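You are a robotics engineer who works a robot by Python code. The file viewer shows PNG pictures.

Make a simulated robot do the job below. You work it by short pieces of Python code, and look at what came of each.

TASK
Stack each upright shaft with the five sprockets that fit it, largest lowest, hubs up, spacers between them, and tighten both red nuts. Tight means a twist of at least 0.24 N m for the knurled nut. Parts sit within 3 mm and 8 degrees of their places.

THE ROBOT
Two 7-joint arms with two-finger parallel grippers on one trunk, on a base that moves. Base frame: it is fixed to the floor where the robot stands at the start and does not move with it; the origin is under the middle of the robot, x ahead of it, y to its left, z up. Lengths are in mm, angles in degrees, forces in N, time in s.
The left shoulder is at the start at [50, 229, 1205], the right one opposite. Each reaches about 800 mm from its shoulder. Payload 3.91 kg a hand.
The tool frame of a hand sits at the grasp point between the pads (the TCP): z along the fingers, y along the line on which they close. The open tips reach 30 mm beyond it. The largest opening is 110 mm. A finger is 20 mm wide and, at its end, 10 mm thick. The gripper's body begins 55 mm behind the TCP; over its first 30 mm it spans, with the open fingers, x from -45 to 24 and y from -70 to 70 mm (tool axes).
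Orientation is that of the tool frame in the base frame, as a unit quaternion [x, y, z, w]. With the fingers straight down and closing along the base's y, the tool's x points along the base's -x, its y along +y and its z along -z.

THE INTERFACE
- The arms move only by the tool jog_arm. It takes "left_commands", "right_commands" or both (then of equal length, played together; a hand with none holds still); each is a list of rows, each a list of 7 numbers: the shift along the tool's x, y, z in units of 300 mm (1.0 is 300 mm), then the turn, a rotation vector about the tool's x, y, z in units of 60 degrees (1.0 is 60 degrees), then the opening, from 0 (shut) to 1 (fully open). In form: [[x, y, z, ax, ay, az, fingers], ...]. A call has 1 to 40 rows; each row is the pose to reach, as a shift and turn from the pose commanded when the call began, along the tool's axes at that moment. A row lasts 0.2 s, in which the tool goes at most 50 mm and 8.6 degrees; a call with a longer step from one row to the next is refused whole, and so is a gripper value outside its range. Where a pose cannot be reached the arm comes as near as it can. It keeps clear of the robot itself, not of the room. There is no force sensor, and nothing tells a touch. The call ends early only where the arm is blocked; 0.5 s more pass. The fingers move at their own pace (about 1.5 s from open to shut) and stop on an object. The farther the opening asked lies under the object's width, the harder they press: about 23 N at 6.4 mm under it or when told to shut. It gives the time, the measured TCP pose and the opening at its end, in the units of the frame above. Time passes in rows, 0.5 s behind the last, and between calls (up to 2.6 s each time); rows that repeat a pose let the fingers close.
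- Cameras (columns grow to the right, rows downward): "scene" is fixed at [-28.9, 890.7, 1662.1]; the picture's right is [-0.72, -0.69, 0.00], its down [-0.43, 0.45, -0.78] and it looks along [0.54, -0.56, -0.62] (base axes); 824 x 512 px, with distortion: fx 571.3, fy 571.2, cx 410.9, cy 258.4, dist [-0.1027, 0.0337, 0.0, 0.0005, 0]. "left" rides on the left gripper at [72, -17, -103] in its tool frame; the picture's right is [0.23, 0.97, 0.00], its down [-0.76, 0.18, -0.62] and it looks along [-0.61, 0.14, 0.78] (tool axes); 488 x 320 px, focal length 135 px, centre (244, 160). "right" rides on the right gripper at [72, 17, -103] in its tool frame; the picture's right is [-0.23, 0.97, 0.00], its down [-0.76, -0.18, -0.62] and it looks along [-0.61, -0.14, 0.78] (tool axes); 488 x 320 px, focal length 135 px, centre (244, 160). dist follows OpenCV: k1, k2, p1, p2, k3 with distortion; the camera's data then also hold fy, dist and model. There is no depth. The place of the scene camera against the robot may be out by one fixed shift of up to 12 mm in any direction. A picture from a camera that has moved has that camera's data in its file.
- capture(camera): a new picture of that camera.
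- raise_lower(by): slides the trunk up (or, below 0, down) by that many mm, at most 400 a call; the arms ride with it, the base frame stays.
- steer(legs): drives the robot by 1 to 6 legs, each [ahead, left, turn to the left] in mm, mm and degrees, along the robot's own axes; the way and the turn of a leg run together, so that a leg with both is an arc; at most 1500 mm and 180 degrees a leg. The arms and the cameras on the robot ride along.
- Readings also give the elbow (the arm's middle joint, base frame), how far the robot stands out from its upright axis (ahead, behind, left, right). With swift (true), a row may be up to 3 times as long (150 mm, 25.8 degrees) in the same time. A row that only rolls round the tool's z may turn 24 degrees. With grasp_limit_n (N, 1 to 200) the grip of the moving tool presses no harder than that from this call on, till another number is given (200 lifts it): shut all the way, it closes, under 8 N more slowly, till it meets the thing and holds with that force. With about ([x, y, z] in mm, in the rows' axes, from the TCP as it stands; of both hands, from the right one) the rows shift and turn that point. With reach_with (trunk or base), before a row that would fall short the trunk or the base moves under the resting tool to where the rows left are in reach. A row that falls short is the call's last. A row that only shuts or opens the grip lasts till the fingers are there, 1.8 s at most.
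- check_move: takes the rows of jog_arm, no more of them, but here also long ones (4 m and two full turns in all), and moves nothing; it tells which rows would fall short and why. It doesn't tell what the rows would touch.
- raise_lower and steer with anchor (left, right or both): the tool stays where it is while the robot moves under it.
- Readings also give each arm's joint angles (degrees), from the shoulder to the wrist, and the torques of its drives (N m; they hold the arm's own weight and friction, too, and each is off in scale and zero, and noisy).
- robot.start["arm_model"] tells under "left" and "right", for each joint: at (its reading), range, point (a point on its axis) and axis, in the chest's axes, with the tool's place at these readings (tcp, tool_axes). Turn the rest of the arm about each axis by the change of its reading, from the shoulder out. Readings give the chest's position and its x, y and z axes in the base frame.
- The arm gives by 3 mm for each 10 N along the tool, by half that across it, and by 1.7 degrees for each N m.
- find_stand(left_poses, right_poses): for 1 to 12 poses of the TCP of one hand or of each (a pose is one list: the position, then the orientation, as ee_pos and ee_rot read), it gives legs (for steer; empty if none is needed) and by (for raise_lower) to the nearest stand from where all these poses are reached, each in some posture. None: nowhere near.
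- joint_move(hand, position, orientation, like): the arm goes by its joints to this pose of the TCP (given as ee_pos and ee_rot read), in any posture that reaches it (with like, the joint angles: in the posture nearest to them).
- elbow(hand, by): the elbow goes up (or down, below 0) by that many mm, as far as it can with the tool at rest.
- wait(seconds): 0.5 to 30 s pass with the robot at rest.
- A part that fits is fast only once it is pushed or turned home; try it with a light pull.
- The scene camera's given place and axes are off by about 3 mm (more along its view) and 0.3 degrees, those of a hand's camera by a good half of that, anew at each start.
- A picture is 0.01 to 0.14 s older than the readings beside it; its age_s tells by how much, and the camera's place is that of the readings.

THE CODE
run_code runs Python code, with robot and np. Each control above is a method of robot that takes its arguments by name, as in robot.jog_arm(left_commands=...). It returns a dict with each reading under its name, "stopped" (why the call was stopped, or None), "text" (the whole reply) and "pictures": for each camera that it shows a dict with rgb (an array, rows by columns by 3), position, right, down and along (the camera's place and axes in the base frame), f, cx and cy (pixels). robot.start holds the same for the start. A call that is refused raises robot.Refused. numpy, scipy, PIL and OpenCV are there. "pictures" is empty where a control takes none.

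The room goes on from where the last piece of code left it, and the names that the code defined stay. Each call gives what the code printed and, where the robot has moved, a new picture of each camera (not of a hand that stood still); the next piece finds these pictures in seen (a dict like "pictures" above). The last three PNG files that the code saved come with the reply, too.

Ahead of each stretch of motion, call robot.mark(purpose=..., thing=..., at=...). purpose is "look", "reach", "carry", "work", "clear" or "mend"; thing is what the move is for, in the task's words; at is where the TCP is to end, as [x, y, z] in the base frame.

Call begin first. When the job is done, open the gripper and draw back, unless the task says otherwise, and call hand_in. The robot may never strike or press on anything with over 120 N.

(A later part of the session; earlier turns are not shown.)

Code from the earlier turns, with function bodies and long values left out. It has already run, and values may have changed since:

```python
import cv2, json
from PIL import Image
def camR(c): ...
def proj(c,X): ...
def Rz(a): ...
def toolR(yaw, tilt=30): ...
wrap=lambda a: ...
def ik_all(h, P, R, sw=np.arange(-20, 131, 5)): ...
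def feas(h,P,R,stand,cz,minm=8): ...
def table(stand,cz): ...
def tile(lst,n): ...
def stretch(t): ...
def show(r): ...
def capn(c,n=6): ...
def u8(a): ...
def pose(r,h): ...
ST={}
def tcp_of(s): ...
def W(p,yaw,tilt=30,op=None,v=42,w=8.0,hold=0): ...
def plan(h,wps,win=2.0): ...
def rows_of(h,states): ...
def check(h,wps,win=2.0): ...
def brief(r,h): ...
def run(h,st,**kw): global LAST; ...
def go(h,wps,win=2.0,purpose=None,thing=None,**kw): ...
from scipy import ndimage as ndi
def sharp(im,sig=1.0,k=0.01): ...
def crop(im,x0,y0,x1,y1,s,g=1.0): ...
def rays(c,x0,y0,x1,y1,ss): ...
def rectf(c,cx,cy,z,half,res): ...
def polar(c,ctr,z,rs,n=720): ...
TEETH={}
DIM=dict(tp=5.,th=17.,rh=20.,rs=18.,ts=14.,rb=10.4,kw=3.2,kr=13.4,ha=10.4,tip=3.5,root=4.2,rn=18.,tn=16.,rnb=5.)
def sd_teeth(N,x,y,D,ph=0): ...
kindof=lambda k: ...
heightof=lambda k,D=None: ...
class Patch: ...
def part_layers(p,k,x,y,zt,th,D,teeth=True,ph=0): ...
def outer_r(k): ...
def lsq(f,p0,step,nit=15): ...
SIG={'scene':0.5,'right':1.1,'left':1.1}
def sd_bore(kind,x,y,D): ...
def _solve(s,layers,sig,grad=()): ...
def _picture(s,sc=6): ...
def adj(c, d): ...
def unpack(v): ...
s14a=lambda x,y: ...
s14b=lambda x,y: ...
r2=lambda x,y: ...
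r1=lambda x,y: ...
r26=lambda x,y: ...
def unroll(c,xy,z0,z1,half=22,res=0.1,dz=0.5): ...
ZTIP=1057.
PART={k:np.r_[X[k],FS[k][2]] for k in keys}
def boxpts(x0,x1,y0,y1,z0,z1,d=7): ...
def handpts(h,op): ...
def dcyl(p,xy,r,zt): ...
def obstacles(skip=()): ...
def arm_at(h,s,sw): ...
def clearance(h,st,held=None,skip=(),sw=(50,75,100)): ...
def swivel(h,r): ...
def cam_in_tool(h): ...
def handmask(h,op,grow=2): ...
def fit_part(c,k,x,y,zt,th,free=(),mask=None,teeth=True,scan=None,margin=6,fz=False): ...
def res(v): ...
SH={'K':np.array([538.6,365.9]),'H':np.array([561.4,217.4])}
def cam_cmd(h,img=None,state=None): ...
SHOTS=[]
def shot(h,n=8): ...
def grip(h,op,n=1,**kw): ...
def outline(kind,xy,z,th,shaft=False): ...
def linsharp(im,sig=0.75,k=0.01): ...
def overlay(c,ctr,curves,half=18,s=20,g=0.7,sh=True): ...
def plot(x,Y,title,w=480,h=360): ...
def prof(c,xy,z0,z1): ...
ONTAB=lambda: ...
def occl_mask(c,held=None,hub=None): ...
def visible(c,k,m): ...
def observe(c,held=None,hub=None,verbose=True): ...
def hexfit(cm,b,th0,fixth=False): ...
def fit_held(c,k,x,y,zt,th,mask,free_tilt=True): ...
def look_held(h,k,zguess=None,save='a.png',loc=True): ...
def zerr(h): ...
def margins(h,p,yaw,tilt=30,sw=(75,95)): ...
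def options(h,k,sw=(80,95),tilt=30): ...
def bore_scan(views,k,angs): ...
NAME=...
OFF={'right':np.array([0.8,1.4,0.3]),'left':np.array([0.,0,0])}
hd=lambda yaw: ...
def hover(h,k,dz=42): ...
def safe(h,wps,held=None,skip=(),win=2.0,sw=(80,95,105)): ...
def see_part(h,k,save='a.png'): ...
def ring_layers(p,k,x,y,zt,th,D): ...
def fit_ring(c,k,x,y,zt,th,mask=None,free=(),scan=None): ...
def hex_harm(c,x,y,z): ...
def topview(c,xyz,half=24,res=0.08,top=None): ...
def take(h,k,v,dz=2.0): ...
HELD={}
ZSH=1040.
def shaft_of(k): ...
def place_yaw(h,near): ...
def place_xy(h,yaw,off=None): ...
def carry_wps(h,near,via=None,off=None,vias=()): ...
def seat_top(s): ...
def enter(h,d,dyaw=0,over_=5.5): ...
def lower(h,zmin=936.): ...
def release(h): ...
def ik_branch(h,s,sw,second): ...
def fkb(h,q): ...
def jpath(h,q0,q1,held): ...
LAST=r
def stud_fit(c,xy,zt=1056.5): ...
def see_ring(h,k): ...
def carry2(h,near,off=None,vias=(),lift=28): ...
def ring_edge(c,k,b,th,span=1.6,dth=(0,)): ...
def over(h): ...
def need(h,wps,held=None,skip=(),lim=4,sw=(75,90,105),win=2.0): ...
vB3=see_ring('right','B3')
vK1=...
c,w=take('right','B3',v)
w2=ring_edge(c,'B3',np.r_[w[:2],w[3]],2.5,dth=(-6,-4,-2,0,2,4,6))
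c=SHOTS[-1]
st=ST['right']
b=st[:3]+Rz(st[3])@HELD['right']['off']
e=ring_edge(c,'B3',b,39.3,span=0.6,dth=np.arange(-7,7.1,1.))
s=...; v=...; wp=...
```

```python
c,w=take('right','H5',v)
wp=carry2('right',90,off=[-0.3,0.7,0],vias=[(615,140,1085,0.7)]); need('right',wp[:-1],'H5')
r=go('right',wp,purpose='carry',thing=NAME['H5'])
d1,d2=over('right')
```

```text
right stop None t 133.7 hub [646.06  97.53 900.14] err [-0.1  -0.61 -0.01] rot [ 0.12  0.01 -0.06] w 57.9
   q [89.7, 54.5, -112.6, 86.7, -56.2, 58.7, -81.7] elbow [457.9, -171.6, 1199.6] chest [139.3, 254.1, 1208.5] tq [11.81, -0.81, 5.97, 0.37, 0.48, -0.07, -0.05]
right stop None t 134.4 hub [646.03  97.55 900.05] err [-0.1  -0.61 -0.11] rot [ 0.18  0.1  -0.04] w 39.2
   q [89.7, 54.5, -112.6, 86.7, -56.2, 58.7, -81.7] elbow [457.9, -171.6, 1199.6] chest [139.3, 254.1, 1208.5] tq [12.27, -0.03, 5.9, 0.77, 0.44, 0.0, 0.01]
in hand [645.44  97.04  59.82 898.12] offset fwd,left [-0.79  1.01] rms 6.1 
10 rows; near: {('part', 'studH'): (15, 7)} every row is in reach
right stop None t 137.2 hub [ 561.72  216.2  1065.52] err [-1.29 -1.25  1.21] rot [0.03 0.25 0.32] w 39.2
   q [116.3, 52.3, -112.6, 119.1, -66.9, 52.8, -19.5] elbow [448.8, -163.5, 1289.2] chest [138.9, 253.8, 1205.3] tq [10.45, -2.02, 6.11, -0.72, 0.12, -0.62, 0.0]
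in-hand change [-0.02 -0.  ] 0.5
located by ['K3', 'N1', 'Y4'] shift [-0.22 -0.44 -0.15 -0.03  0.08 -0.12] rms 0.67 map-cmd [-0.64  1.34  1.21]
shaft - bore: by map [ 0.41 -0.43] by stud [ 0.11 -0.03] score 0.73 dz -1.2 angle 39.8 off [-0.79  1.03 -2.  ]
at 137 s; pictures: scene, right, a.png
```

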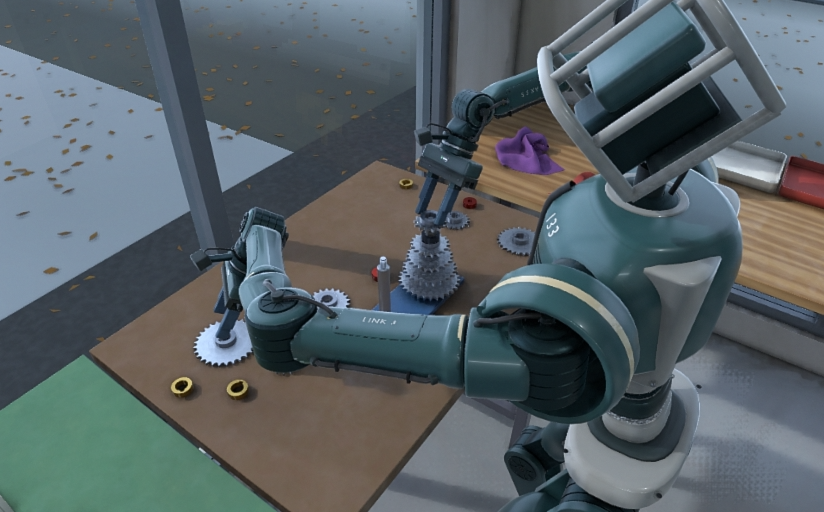

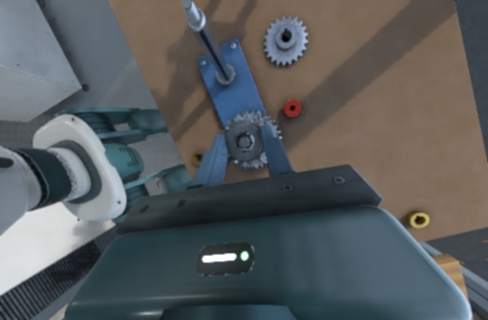

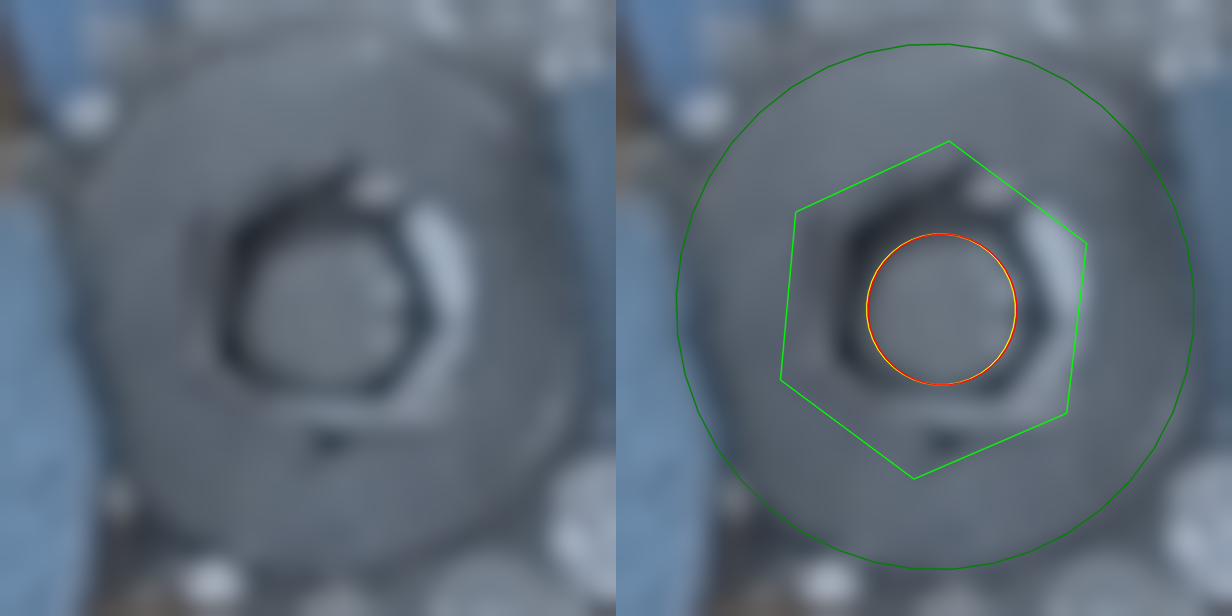

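```python
if enter('right',[0.2,-0.1],-0.3):
    lower('right'); release('right')
c=shot('right',8); Image.fromarray(crop(c['rgb'],204,100,284,180,10,0.8)).save('a.png')
for yp in (140,150,160,170):
    print(yp,[(t,round(m),q.round()) for m,t,q,E,Wr in arm_at('right',np.r_[PART['K2'][:3],yp,30,50],(90,110))])
    for z in (952,1095): print('    ',yp-143.7,[(t,round(m),q.round()) for m,t,q,E,Wr in arm_at('right',np.r_[SH['K'],z,yp-143.7,30,50],(90,110))])
```

```text
right stop None t 138.5 hub [ 562.22  216.66 1051.8 ] err [-1.03 -0.65 -0.49] rot [-0.07  0.37 -0.1 ] w 39.2
   q [114.9, 52.3, -113.4, 119.4, -68.6, 51.4, -19.0] elbow [448.7, -165.2, 1282.6] chest [138.4, 253.8, 1205.3] tq [10.54, -2.19, 6.24, -1.95, -0.34, -0.74, -0.06]
right stop None t 139.4 hub [ 562.33  216.89 1043.01] err [-0.93 -0.45  0.51] rot [0.   0.24 0.03] w 39.2
   q [113.8, 52.2, -114.1, 119.6, -70.0, 50.3, -18.8] elbow [450.3, -161.5, 1280.1] chest [138.4, 253.7, 1205.3] tq [10.58, -1.43, 6.35, -1.81, -0.24, -0.95, -0.06]
right stop None t 140.1 hub [ 563.64  217.9  1040.48] err [ 0.27  0.45 -2.09] rot [ 0.35 -0.12  0.1 ] w 56.2
   q [113.6, 52.5, -114.1, 119.7, -70.5, 49.8, -18.9] elbow [450.0, -165.1, 1280.6] chest [138.7, 253.8, 1205.3] tq [10.32, -1.56, 5.77, -0.09, 0.09, -0.42, 0.03]
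140 [(90, 25, array([  37.,   76.,  -50.,  100.,  -75.,   90., -112.])), (110, 18, array([ 104.,   76., -129.,  100.,  -62.,   76., -118.]))]
     -3.6999999999999886 [(90, 17, array([  84.,    3.,  -98.,  105., -125.,   98.,  116.])), (110, 22, array([  99.,   -1., -110.,  105., -113.,   83.,  124.]))]
     -3.6999999999999886 [(90, 7, array([  97.,    3.,  -82.,  105., -110.,  108.,  110.])), (110, 22, array([112.,   3., -96., 105., -97.,  93., 114.]))]
150 [(90, 21, array([  45.,   74.,  -59.,   99.,  -77.,   94., -119.])), (110, 21, array([ 101.,   73., -126.,   99.,  -64.,   79., -124.]))]
     6.300000000000011 [(90, 22, array([  84.,    6.,  -98.,  109., -127.,   93.,  107.])), (110, 25, array([  99.,    2., -111.,  109., -116.,   79.,  116.]))]
     6.300000000000011 [(90, 11, array([  97.,    6.,  -82.,  109., -111.,  104.,  101.])), (110, 27, array([113.,   6., -96., 109., -99.,  88., 106.]))]
160 [(90, 18, array([  52.,   72.,  -66.,   98.,  -79.,   97., -126.])), (110, 23, array([  99.,   71., -124.,   98.,  -66.,   83., -131.]))]
     16.30000000000001 [(90, 27, array([  84.,   10.,  -98.,  112., -129.,   88.,   98.])), (110, 28, array([ 100.,    5., -111.,  112., -119.,   74.,  108.]))]
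     16.30000000000001 [(90, 17, array([  97.,   10.,  -82.,  112., -111.,   98.,   92.])), (110, 32, array([ 113.,   10.,  -96.,  112., -100.,   82.,   97.]))]
170 [(90, 15, array([  56.,   70.,  -70.,   99.,  -81.,  100., -133.])), (110, 24, array([  98.,   68., -123.,   99.,  -68.,   85., -137.]))]
     26.30000000000001 [(90, 30, array([  84.,   13.,  -98.,  114., -130.,   83.,   89.])), (110, 30, array([ 100.,    9., -112.,  114., -122.,   69.,   99.]))]
     26.30000000000001 [(90, 22, array([  97.,   13.,  -82.,  114., -110.,   93.,   83.])), (110, 30, array([ 114.,   13.,  -97.,  114., -100.,   76.,   87.]))]
at 140 s; pictures: scene, right, a.png
```

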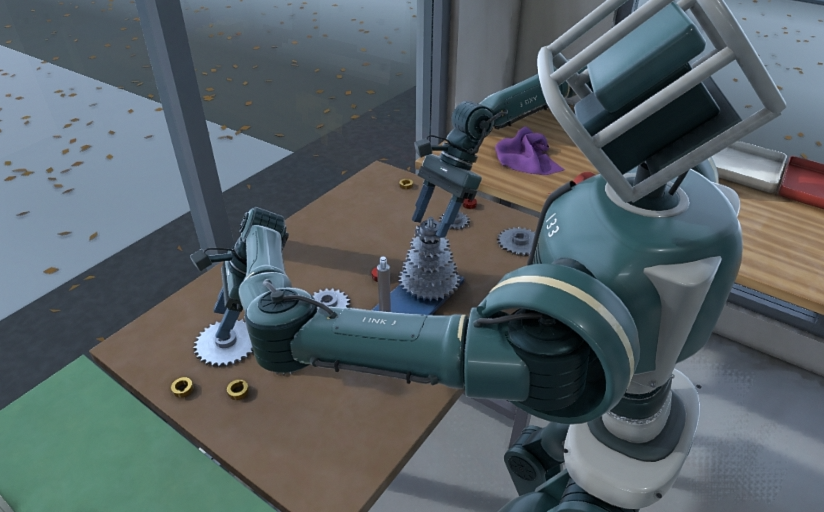

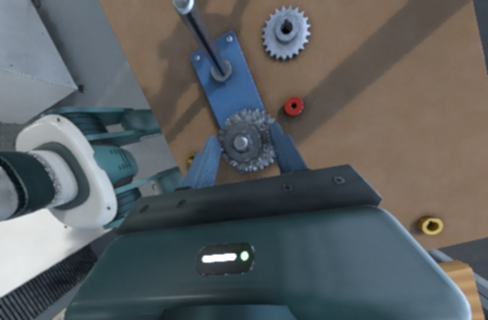

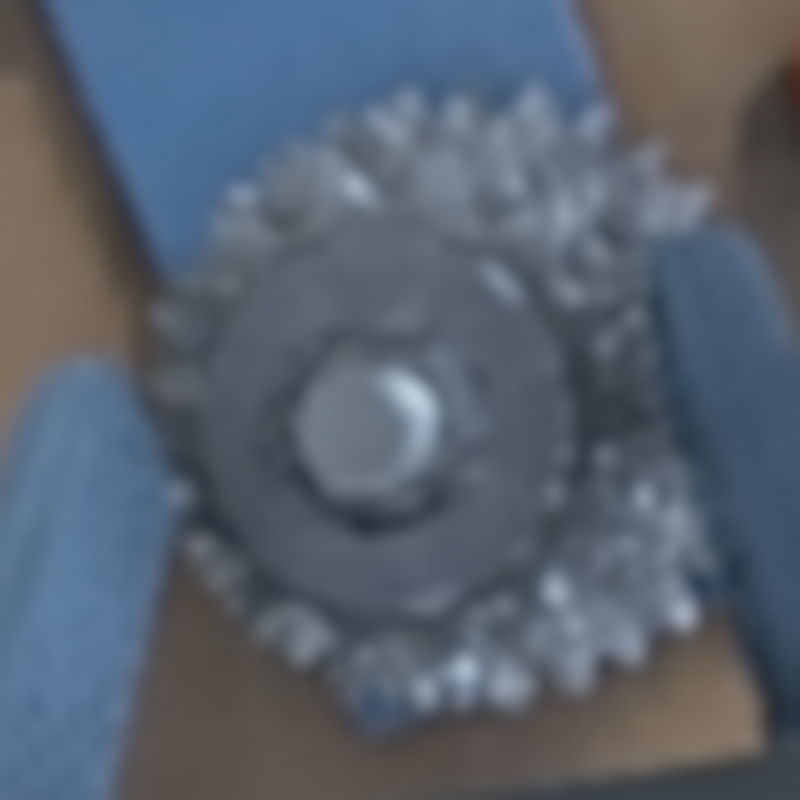

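```python
s=ST['right']
wp=[W(s[:3]-45*hd(s[3])+[0,0,20],s[3]+2,v=25),W([540,70,1020],120),W(hover('right','K2'),160,30,58)]
need('right',wp,sw=(90,110))
r=go('right',wp,purpose='reach',thing=NAME['K2'])
vK2=see_part('right','K2','b.png')
c=shot('left',4); vK1,_,_=fit_part(c,'K1',*vK1[[0,1,3,2]],mask=handmask('left',58)); print(vK1)
c,w=take('left','K1',vK1)
wp=carry2('left',-117,off=[0.,0.5,0],vias=[(680,520,1080,0.35),(590,430,1094,0.75)]); print([(w_['p'],w_['yaw']) for w_ in wp]); need('left',wp[:-1],'K1')
```

```text
13 rows; near: {} every row is in reach
right stop None t 143.3 hub [517.87 -50.2  940.8 ] err [-0.57 -0.9   0.69] rot [-0.05 -0.08 -0.15] w 57.2
   q [104.1, 73.9, -121.3, 101.6, -65.2, 89.6, -128.0] elbow [374.1, -239.3, 1217.4] chest [138.9, 253.7, 1202.2] tq [8.8, -2.28, 5.58, 0.95, 0.43, 0.36, 0.04]
K2 seen at [518.91 -49.55  62.96 898.12] vs map [ 0.51 -0.24] -0.0 rms 5.0
[731.82 599.28  98.31 898.42]
left stop None t 144.6 hub [732.52 598.95 899.15] err [ 0.63 -0.36 -1.31] rot [ 0.23 -0.04  0.13] w 57.9
   q [80.1, 22.5, -96.0, 61.2, -124.1, 80.0, 98.3] elbow [417.7, 634.3, 1150.1] chest [139.0, 253.7, 1202.2] tq [16.23, 0.04, 4.92, 0.07, -0.52, -0.01, -0.03]
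left stop None t 145.4 hub [732.22 599.15 899.05] err [ 0.33 -0.16 -1.41] rot [ 0.23 -0.04  0.13] w 39.4
   q [80.1, 22.5, -96.0, 61.2, -124.1, 80.0, 98.3] elbow [417.7, 634.3, 1150.1] chest [138.9, 253.8, 1202.2] tq [16.59, -0.17, 5.21, 0.25, -0.44, -0.14, -0.04]
in hand [732.05 598.36  98.3  898.42] offset fwd,left [-0.7  -0.54] rms 6.5 
[(array([731.9 , 599.23, 928.42]), np.float64(62.0)), (array([ 680.,  520., 1080.]), np.float64(-0.6489723167229187)), (array([ 590.,  430., 1094.]), np.float64(-72.24779782154911)), (array([ 538.76,  364.53, 1093.3 ]), np.float64(-116.9970637620655)), (array([ 538.76,  364.53, 1064.3 ]), np.float64(-116.9970637620655))]
26 rows; near: {('part', 'studK'): (18, 20)} every row is in reach
at 145 s; pictures: scene, right, left, b.png, a.png
```

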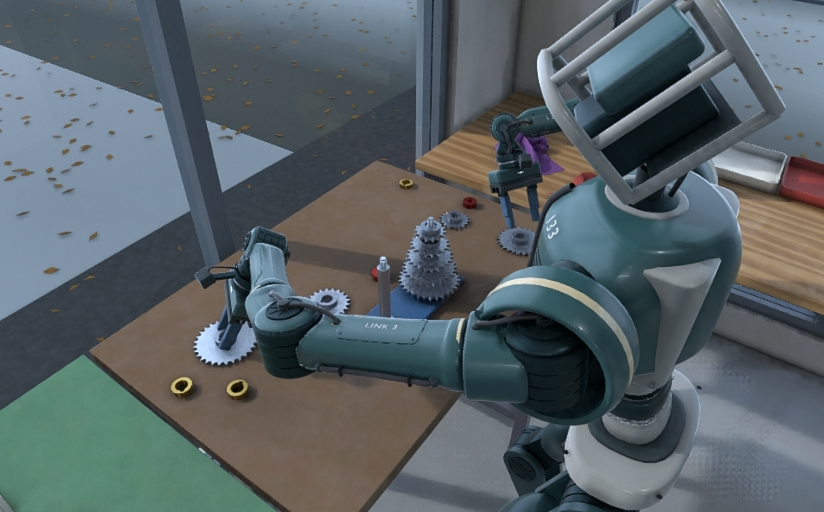

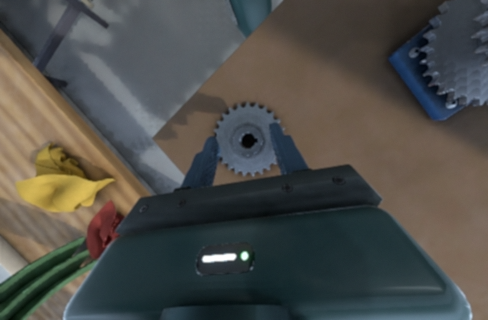

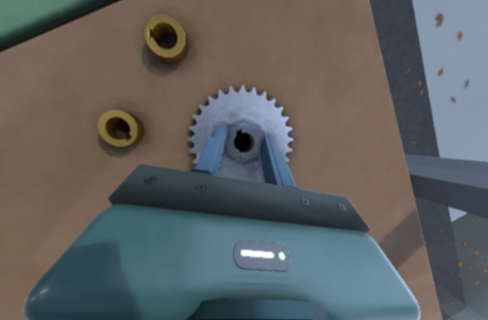

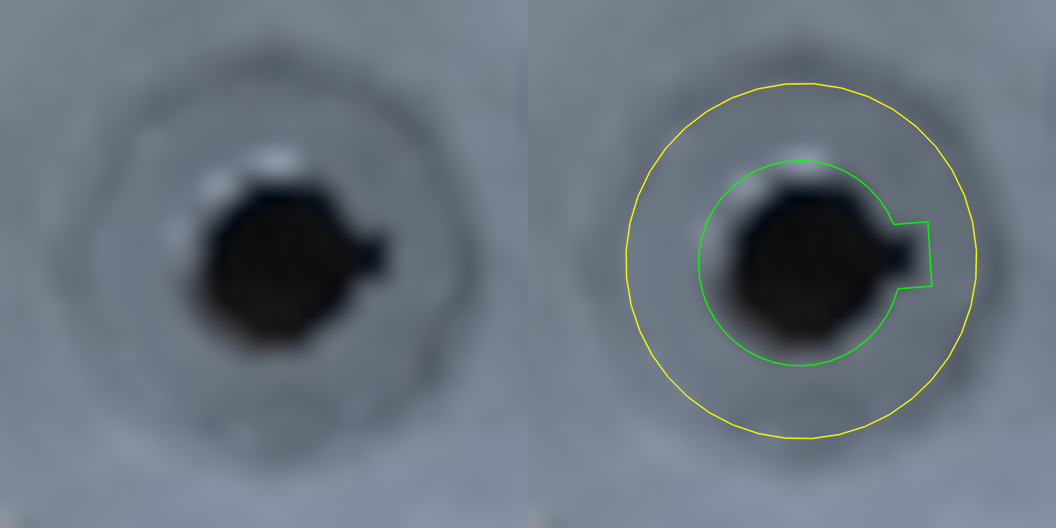

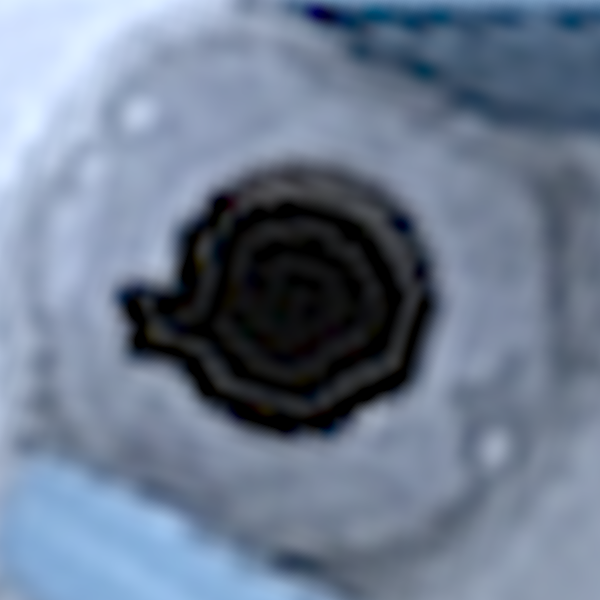

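```python
SH['K']=np.array([538.1,365.6])
wp=carry2('left',-117,off=[0.,0.5,0],vias=[(680,520,1080,0.35),(590,430,1094,0.75)])
r=go('left',wp,purpose='carry',thing=NAME['K1'])
d1,d2=over('left')
```

```text
left stop None t 151.4 hub [ 538.95  363.76 1065.1 ] err [ 0.68 -0.49  0.81] rot [ 0.06 -0.03  0.06] w 39.4
   q [86.1, 33.0, -77.4, 96.1, -65.5, 86.8, -62.0] elbow [393.8, 683.6, 1192.1] chest [140.2, 253.3, 1205.6] tq [15.77, -0.35, 8.31, -0.08, 0.77, -0.44, -0.04]
in-hand change [3.38 0.15] -2.7
located by ['N1', 'Y3'] shift [ 0.41 -0.8   0.43  0.04  0.04  0.07] rms 0.44 map-cmd [ 0.21 -0.07  0.11]
shaft - bore: by map [-3.43  0.52] by stud [-2.71 -0.03] score 1.04 dz -0.1 angle -83.4 off [-2.37  2.41 -2.  ]
at 151 s; pictures: scene, left, a.png
```

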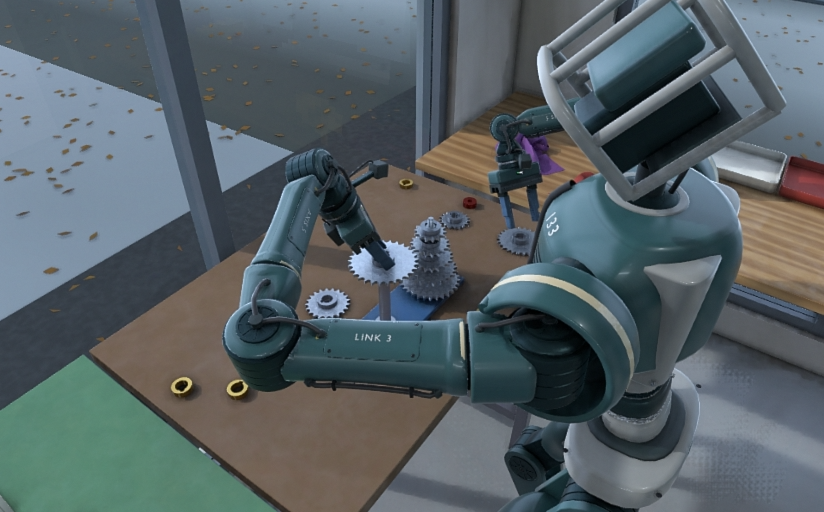

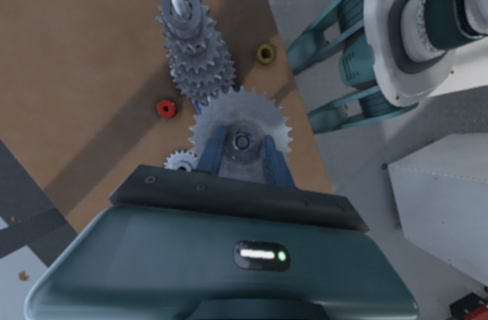

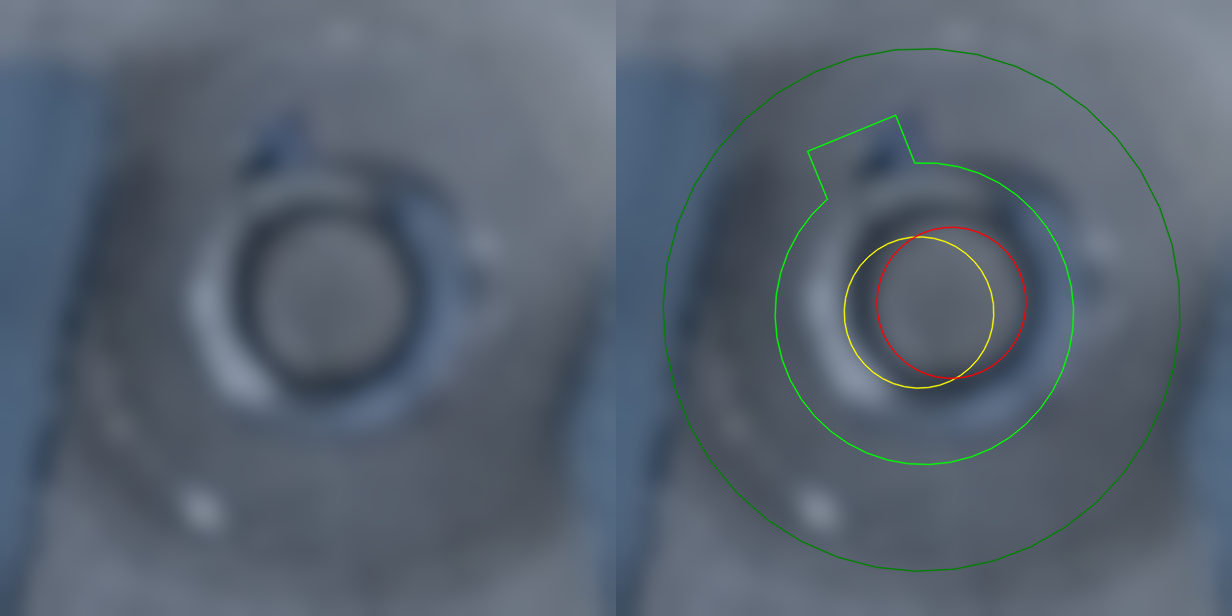

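```python
HELD['left']['off']=np.array([-0.7,-0.54,-2.]); HELD['left']['ang']=98.3-62
def teeth_outline(k,b,th):
    N=TEETH[k]; rp=12.7/(2*np.sin(np.pi/N)); pts=[]
    for i in range(N):
        a=np.radians(th)+2*np.pi*i/N; ro,ri=rp+DIM['tip'],rp-DIM['root']; w0=DIM['w1']; w1=min(w0+(ro-ri)*DIM['sl'],np.pi*ri/N)
        for r_,t in [(ri,-w1),(ro,-w0),(ro,w0),(ri,w1)]: pts.append([b[0]+r_*np.cos(a+t/r_),b[1]+r_*np.sin(a+t/r_),b[2]-12])
    return np.array(pts+pts[:1])
def teeth_edge(c,k,b,th,span=1.0,dth=np.arange(-2,2.1,.5)):
    g=np.log(np.maximum(linsharp(c['rgb'],SIG[c['name']],0.03),5)).astype(np.float32); m=handmask(c['name'],c['op']+1,1).astype(np.float32); best=(-9,)
    q=teeth_outline(k,[0,0,b[2]],0)[:,:2]; P_=[];N_=[]
    for i in range(0,len(q)-1,2):
        d=q[i+1]-q[i]; n=np.array([d[1],-d[0]])/np.linalg.norm(d)
        for t in (0.3,0.5,0.7): P_.append(q[i]+t*d); N_.append(n)
    P_,N_=np.array(P_),np.array(N_)
    def samp(P):
        uv=proj(c,np.c_[P,np.full(len(P),b[2]-12)])-0.5; co=[uv[:,1],uv[:,0]]
        return np.stack([ndi.map_coordinates(g[...,j],co,order=1) for j in range(3)],1),ndi.map_coordinates(m,co,order=1)
    for d in dth:
        R2_=Rz(th+d)[:2,:2].T
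        for dx in np.arange(-span,span+.01,.25):
            for dy in np.arange(-span,span+.01,.25):
                o=b[:2]+[dx,dy]; A,m1=samp(o+(P_+0.7*N_)@R2_); B,m2=samp(o+(P_-0.7*N_)@R2_); w=m1*m2
                s=np.sum(w*np.sqrt(np.linalg.norm(A-B,axis=1)))/w.sum()
                if s>best[0]: best=(s,o,th+d)
    return np.r_[best[1],best[2]]
def over(h,c=None):
    k=HELD[h]['k']; s=shaft_of(k); st=ST[h]; c=c or shot(h,10); b=st[:3]+Rz(st[3])@HELD[h]['off']; th=st[3]+HELD[h]['ang']
    v=teeth_edge(c,k,b,th) if k[0] in 'KH' else ring_edge(c,k,b,th,span=1.0)
    print('in-hand change',v[:2]-b[:2],round(v[2]-th,1)); b=np.r_[(v[:2]+b[:2])/2,b[2]]; th=(v[2]+th)/2
    cm=observe(c,k,b+OFF[h])
    q=(np.r_[SH[s],ZSH]-cm['position'])@camR(cm); sm=c['position']+camR(c)@q
    zt=sm[2]+ZTIP-ZSH; sv,sc=stud_fit(c,(sm[:2]+b[:2])/2,zt); d2=sv[:2]-b[:2]
    nad=c['position'][:2]-b[:2]; d2=d2-0.3*nad/np.linalg.norm(nad)
    print('shaft - bore: by map',sm[:2]-b[:2],'by stud',d2,'score',round(float(sc),2),'dz',round(sm[2]-ZSH,1),'angle',round(th,1),'off',HELD[h]['off'])
    kd=kindof(k)
    Image.fromarray(overlay(c,b,[(outline(kd,b[:2],b[2],th),(0,255,0)),(outline(6,b[:2],zt,0),(255,255,0)),(outline(6,b[:2]+d2,zt,0),(255,0,0)),(outline(DIM['rs'] if k[0] in 'YB' else 20,b[:2],b[2],0),(0,128,0))],half=22,s=14,sh=False,g=0.7)).save('a.png')
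    if k[0] in 'KH': Image.fromarray(overlay(c,b,[(teeth_outline(k,b,th),(0,255,0))],half=int(outer_r(k)),s=int(360/outer_r(k)),sh=False,g=0.8)).save('b.png')
    return sm[:2]-b[:2],d2
d1,d2=over('left',SHOTS[-1])
```

```text
in-hand change [ 0.5  -0.25] 0.0
located by ['N1', 'Y3'] shift [ 0.41 -0.8   0.43  0.04  0.04  0.07] rms 0.44 map-cmd [ 0.21 -0.07  0.11]
shaft - bore: by map [-0.3  0.8] by stud [ 0.59 -0.05] score 1.04 dz -0.1 angle -80.7 off [-0.7  -0.54 -2.  ]
at 151 s; pictures: a.png, b.png
```

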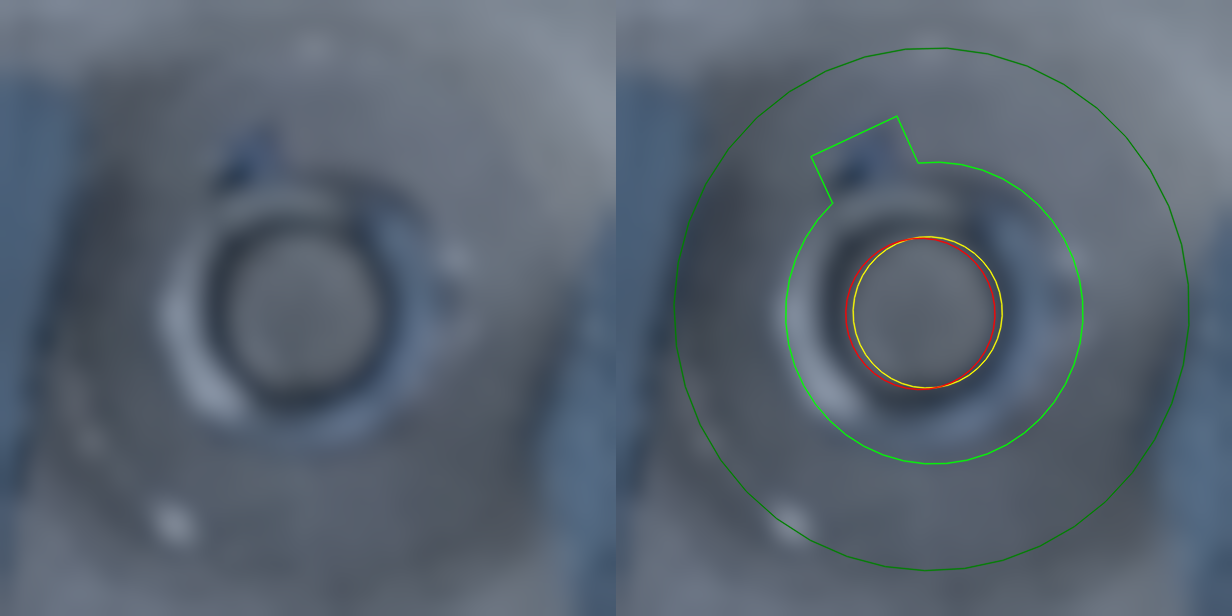

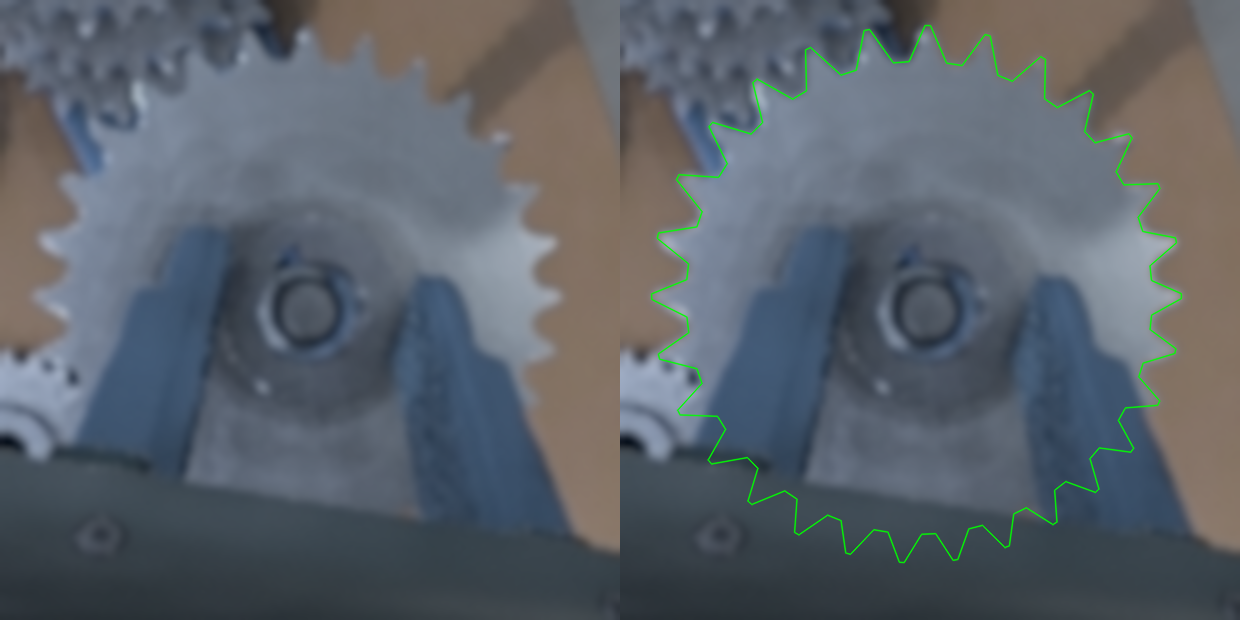

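```python
if enter('left',[0.3,0.2]):
    print(clearance('left',plan('left',[W(ST['left'][:3]*[1,1,0]+[0,0,936],ST['left'][3])]),'K1'))
    lower('left')
```

```text
left stop None t 152.7 hub [ 539.55  364.21 1047.93] err [ 0.98 -0.19 -0.39] rot [-0.07  0.02  0.17] w 39.4
   q [84.4, 33.2, -78.1, 96.1, -66.8, 85.6, -63.0] elbow [389.9, 681.3, 1182.4] chest [139.9, 253.2, 1205.7] tq [15.74, 0.75, 8.08, 0.01, 0.35, -0.5, 0.04]
{('fing', 'shaftK'): (6, 4), ('fing', 'studK'): (13, 0), ('part', 'shaftK'): (3, 0), ('part', 'studK'): (11, 4), ('body', 'studK'): (10, 2), ('body', 'shaftK'): (3, 4), ('part', 'H1'): (24, 4)}
left stop None t 154.6 hub [538.88 364.38 934.94] err [ 0.28  0.01 -1.09] rot [-0.16 -0.04  0.19] w 39.4
   q [73.2, 33.1, -83.3, 94.1, -76.1, 76.8, -69.6] elbow [380.6, 679.6, 1128.4] chest [140.0, 253.1, 1205.7] tq [15.36, 1.57, 7.87, 0.98, 0.3, -0.18, 0.0]
at 155 s; pictures: scene, left
```

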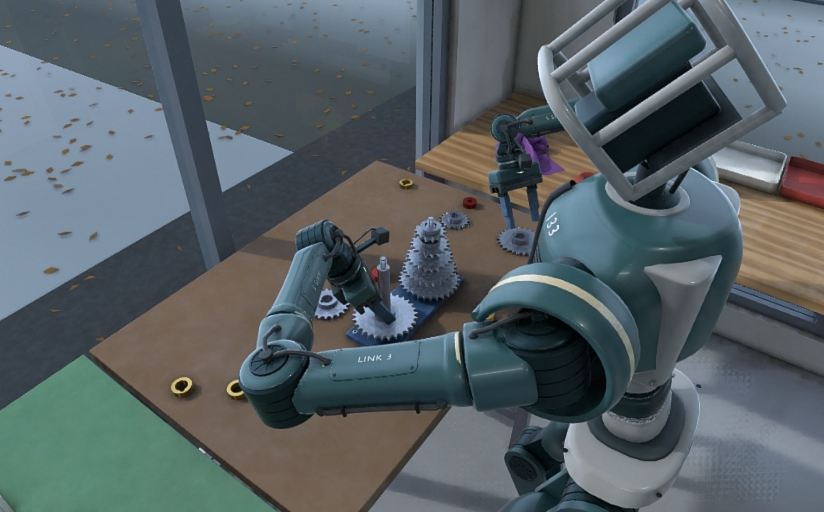

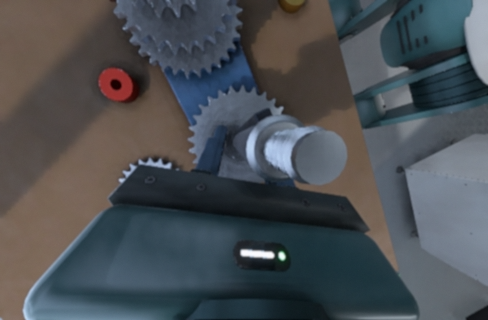

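```python
release('left')
c=shot('left',6); cm=observe(c)
mk=handmask('left',57); cv2.fillConvexPoly(mk,cv2.convexHull(proj(cm,np.vstack([outline(15,SH['K'],z,0) for z in(915,1040)]+[outline(8,SH['K'],1058,0)])).astype(np.int32)),0)
print(fit_part(cm,'K1',*SH['K'],920.5,-80.7,mask=mk,fz=True,margin=3)[:2])
s=ST['left']
wp=[W(s[:3]-50*hd(s[3])+[0,0,25],s[3],v=25),W(hover('left','Y2'),-80,30,54)]
need('left',wp)
r=go('left',wp,purpose='reach',thing='yellow spacer')
v=see_ring('left','Y2')
```

```text
left stop None t 155.4 hub [539.18 364.57 934.94] err [ 0.58  0.21 -1.09] rot [-0.18 -0.01  0.25] w 56.5
   q [73.2, 33.0, -83.2, 94.1, -76.1, 76.8, -69.6] elbow [380.6, 679.6, 1128.4] chest [139.9, 253.3, 1205.7] tq [13.42, 0.58, 6.22, 1.8, 0.37, -0.17, 0.03]
located by ['N1'] shift [ 0.27 -1.41 -0.22  0.06  0.    0.06] rms 0.56 map-cmd [ 0.42  0.4  -0.16]
(array([538.71, 364.38, -80.41, 921.57]), 5.60239739281252)
11 rows; near: {('fing', 'shaftK'): (14, 1)} every row is in reach
left stop None t 158.2 hub [616.12 649.46 933.43] err [ 1.56  1.66 -0.82] rot [-0.03 -0.23  0.14] w 54.4
   q [71.5, 54.2, -76.6, 68.4, -69.6, 78.0, -80.6] elbow [299.2, 754.3, 1150.6] chest [139.9, 253.3, 1206.0] tq [13.49, 2.24, 5.88, 1.34, 0.34, -0.12, 0.03]
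Y2 seen at [612.94 646.99 -62.03 892.23] vs map [-1.52 -0.82] 1.9 rms 2.8
at 158 s; pictures: scene, left, a.png
```

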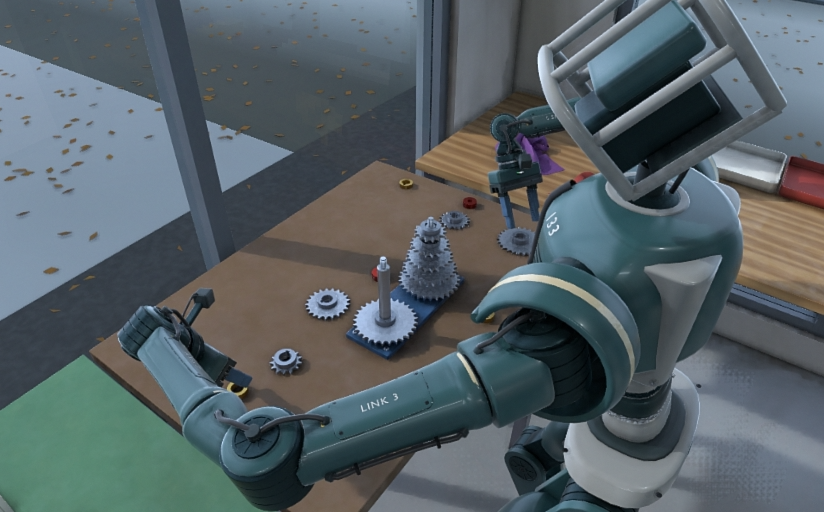

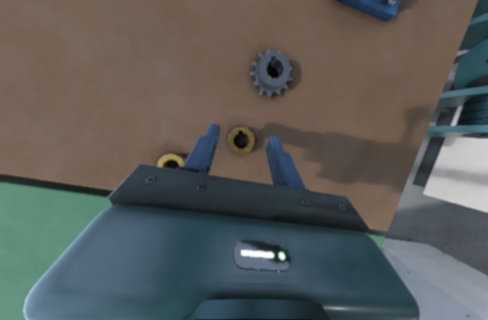

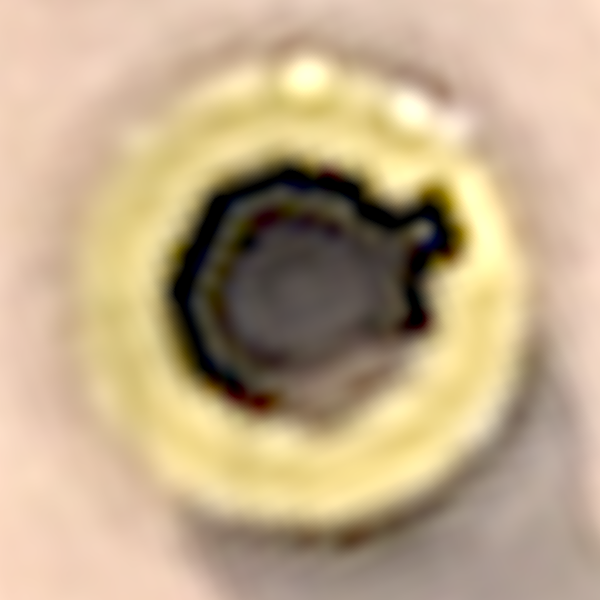

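```python
c,w=take('left','Y2',v)
w2=ring_edge(c,'Y2',np.r_[w[:2],w[3]],-63,dth=np.arange(-5,5.1,1)); print('edge fit',w2)
Image.fromarray(topview(c,[w2[0],w2[1],w[3]])).save('b.png')
s=ST['left']; ang=np.median([-63.9,v[2],w[2],w2[2]]); print(ang); HELD['left']['ang']=ang-s[3]; HELD['left']['off']=np.r_[(Rz(-s[3])[:2,:2]@((w[:2]+w2[:2])/2-s[:2]))[0],-0.2,-2]
wp=carry2('left',-97,off=[-0.2,0.5,0],vias=[(560,440,1087,0.7)]); need('left',wp[:-1],'Y2')
r=go('left',wp,purpose='carry',thing='yellow spacer')
d1,d2=over('left')
```

```text
left stop None t 159.6 hub [613.52 648.66 894.33] err [0.58 1.69 0.08] rot [-0.03 -0.23  0.14] w 54.4
   q [68.4, 52.9, -78.9, 66.2, -68.8, 73.6, -83.8] elbow [299.1, 748.0, 1135.4] chest [139.5, 253.6, 1208.2] tq [13.55, 2.6, 5.83, 1.28, 0.32, -0.08, 0.05]
left stop None t 160.4 hub [613.72 648.46 894.83] err [0.78 1.49 0.58] rot [-0.03 -0.23  0.14] w 34.7
   q [68.5, 52.9, -78.9, 66.3, -68.8, 73.6, -83.7] elbow [299.7, 753.5, 1137.9] chest [139.5, 253.5, 1208.2] tq [12.86, 3.31, 5.6, 0.97, 0.34, -0.01, 0.0]
in hand [611.58 647.17 -62.25 892.23] offset fwd,left [-0.41 -1.21] rms 2.8 
edge fit [611.18 647.37 -60.  ]
-62.137132649540455
12 rows; near: {('part', 'studK'): (18, 10), ('fing', 'studK'): (22, 11)} every row is in reach
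left stop None t 163.5 hub [ 539.35  363.49 1058.53] err [ 0.92 -1.01  0.51] rot [-0.07  0.14  0.3 ] w 34.7
   q [86.5, 38.3, -79.0, 104.2, -70.1, 76.9, -42.6] elbow [375.7, 703.4, 1192.9] chest [138.5, 252.2, 1204.2] tq [12.74, 0.21, 6.76, -0.13, 0.29, -0.46, -0.03]
in-hand change [0.2 0. ] 0.0
located by ['K3', 'N1', 'Y3'] shift [ 0.87  0.09  0.46 -0.04  0.06 -0.  ] rms 0.58 map-cmd [ 1.61 -0.34  0.88]
shaft - bore: by map [-1.07  1.11] by stud [-0.23  0.42] score 1.06 dz -1.0 angle -80.7 off [-0.54 -0.2  -2.  ]
at 164 s; pictures: scene, left, b.png, a.png
```

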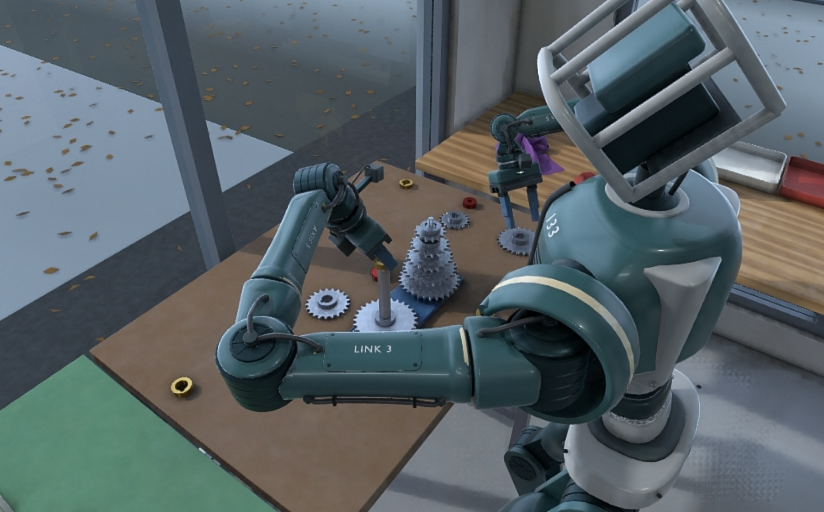

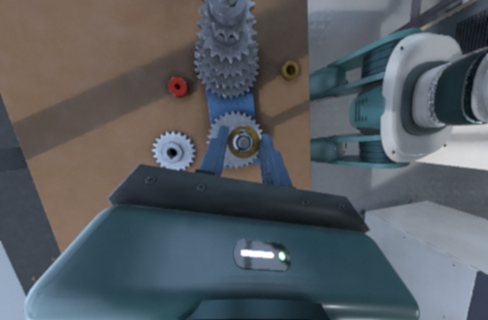

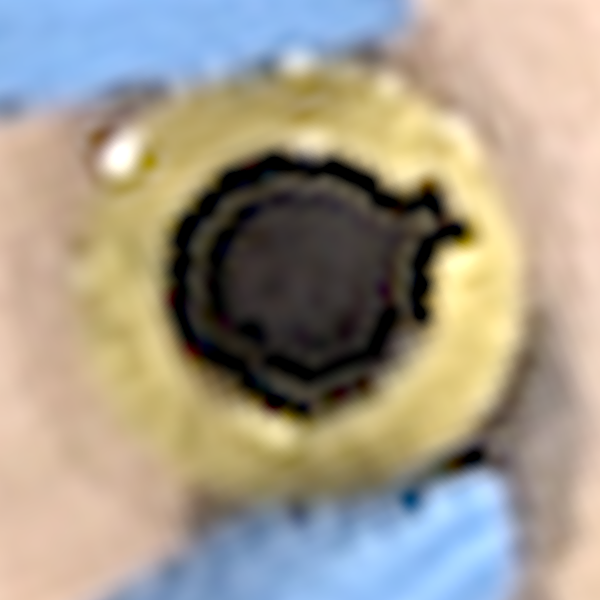

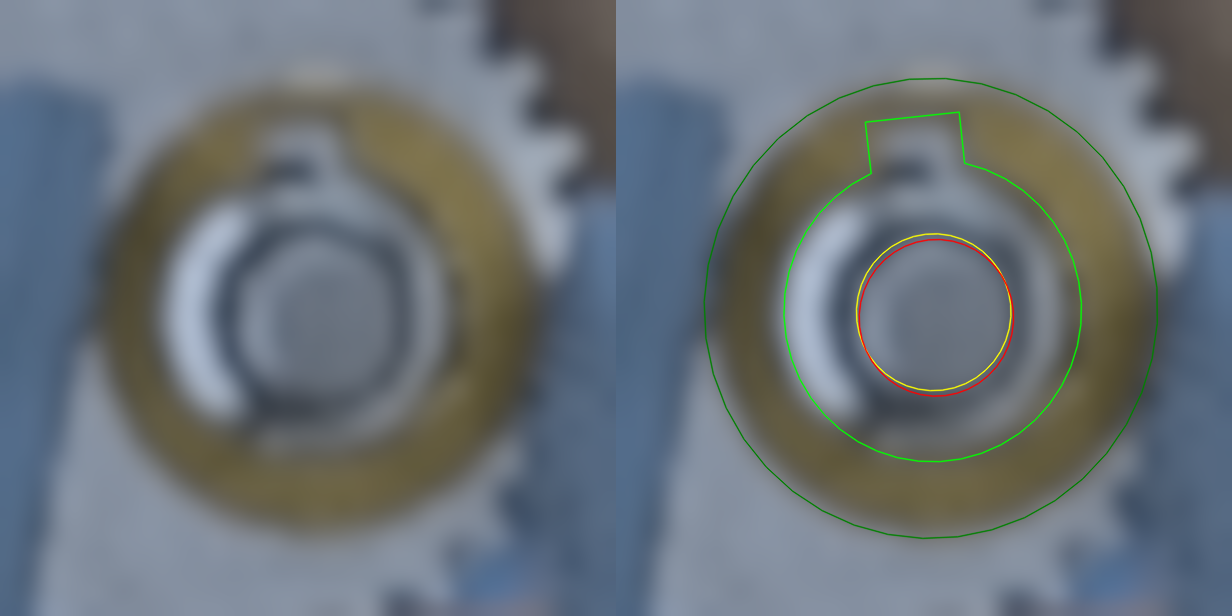

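```python
SH['K']=np.array([538.7,365.0])
if enter('left',[-0.3,0.45],0.6):
    lower('left'); release('left')
    for yp in (30,40,50,60):
        print(yp,[round(margins('left',PART['K3'][:3]+[0,0,dz],yp,30,(80,95))) for dz in (0,150)],[round(margins('left',np.r_[SH['K'],z],yp-164.3,30,(80,95))) for z in (980,1095)])
        sv=ST['left'].copy(); ST['left']=np.r_[hover('left','K3'),yp,30,58]; print(clearance('left',np.array([np.r_[PART['K3'][:3],yp,30,58]]),skip=['K3'],sw=(75,90))); ST['left']=sv
```

```text
left stop None t 164.8 hub [ 538.94  364.29 1041.26] err [ 0.83 -0.78 -0.69] rot [0.28 0.04 0.06] w 34.7
   q [85.0, 38.7, -80.0, 105.0, -72.2, 75.3, -42.6] elbow [370.9, 706.0, 1183.6] chest [138.4, 252.1, 1204.2] tq [13.42, 0.77, 6.73, 0.31, 0.22, -0.46, 0.02]
left stop None t 166.7 hub [538.7  364.83 935.7 ] err [ 0.53 -0.18 -0.29] rot [ 0.09 -0.08  0.17] w 34.7
   q [74.0, 38.7, -85.2, 103.1, -81.6, 66.3, -48.1] elbow [362.8, 702.2, 1135.8] chest [138.5, 251.9, 1204.2] tq [12.06, 1.48, 5.73, 1.17, 0.09, 0.2, -0.01]
left stop None t 167.5 hub [538.54 367.3  936.21] err [0.33 2.32 0.21] rot [ 0.01 -0.11  0.35] w 53.9
   q [73.9, 38.8, -85.2, 103.3, -81.6, 66.3, -48.1] elbow [364.5, 705.2, 1133.7] chest [138.4, 252.1, 1204.2] tq [12.95, 0.15, 6.39, 1.48, 0.28, -0.3, 0.01]
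30 [26, 14] [25, 17]
{('body', 'shaftK'): (-10, 0), ('body', 'studK'): (-3, 0), ('arm', 'shaftK'): (-10, 0), ('arm', 'studK'): (-23, 0)}
40 [23, 10] [30, 22]
{('body', 'shaftK'): (-1, 0), ('body', 'studK'): (-1, 0), ('arm', 'shaftK'): (-9, 0), ('arm', 'studK'): (-22, 0)}
50 [20, 6] [35, 27]
{('body', 'shaftK'): (-1, 0), ('body', 'studK'): (6, 0), ('arm', 'shaftK'): (-7, 0), ('arm', 'studK'): (-19, 0), ('body', 'Y2'): (19, 0)}
60 [17, 3] [40, 31]
{('body', 'shaftK'): (17, 0), ('body', 'studK'): (24, 0), ('arm', 'shaftK'): (-4, 0), ('arm', 'studK'): (-16, 0), ('body', 'Y2'): (18, 0)}
at 168 s; pictures: scene, left
```

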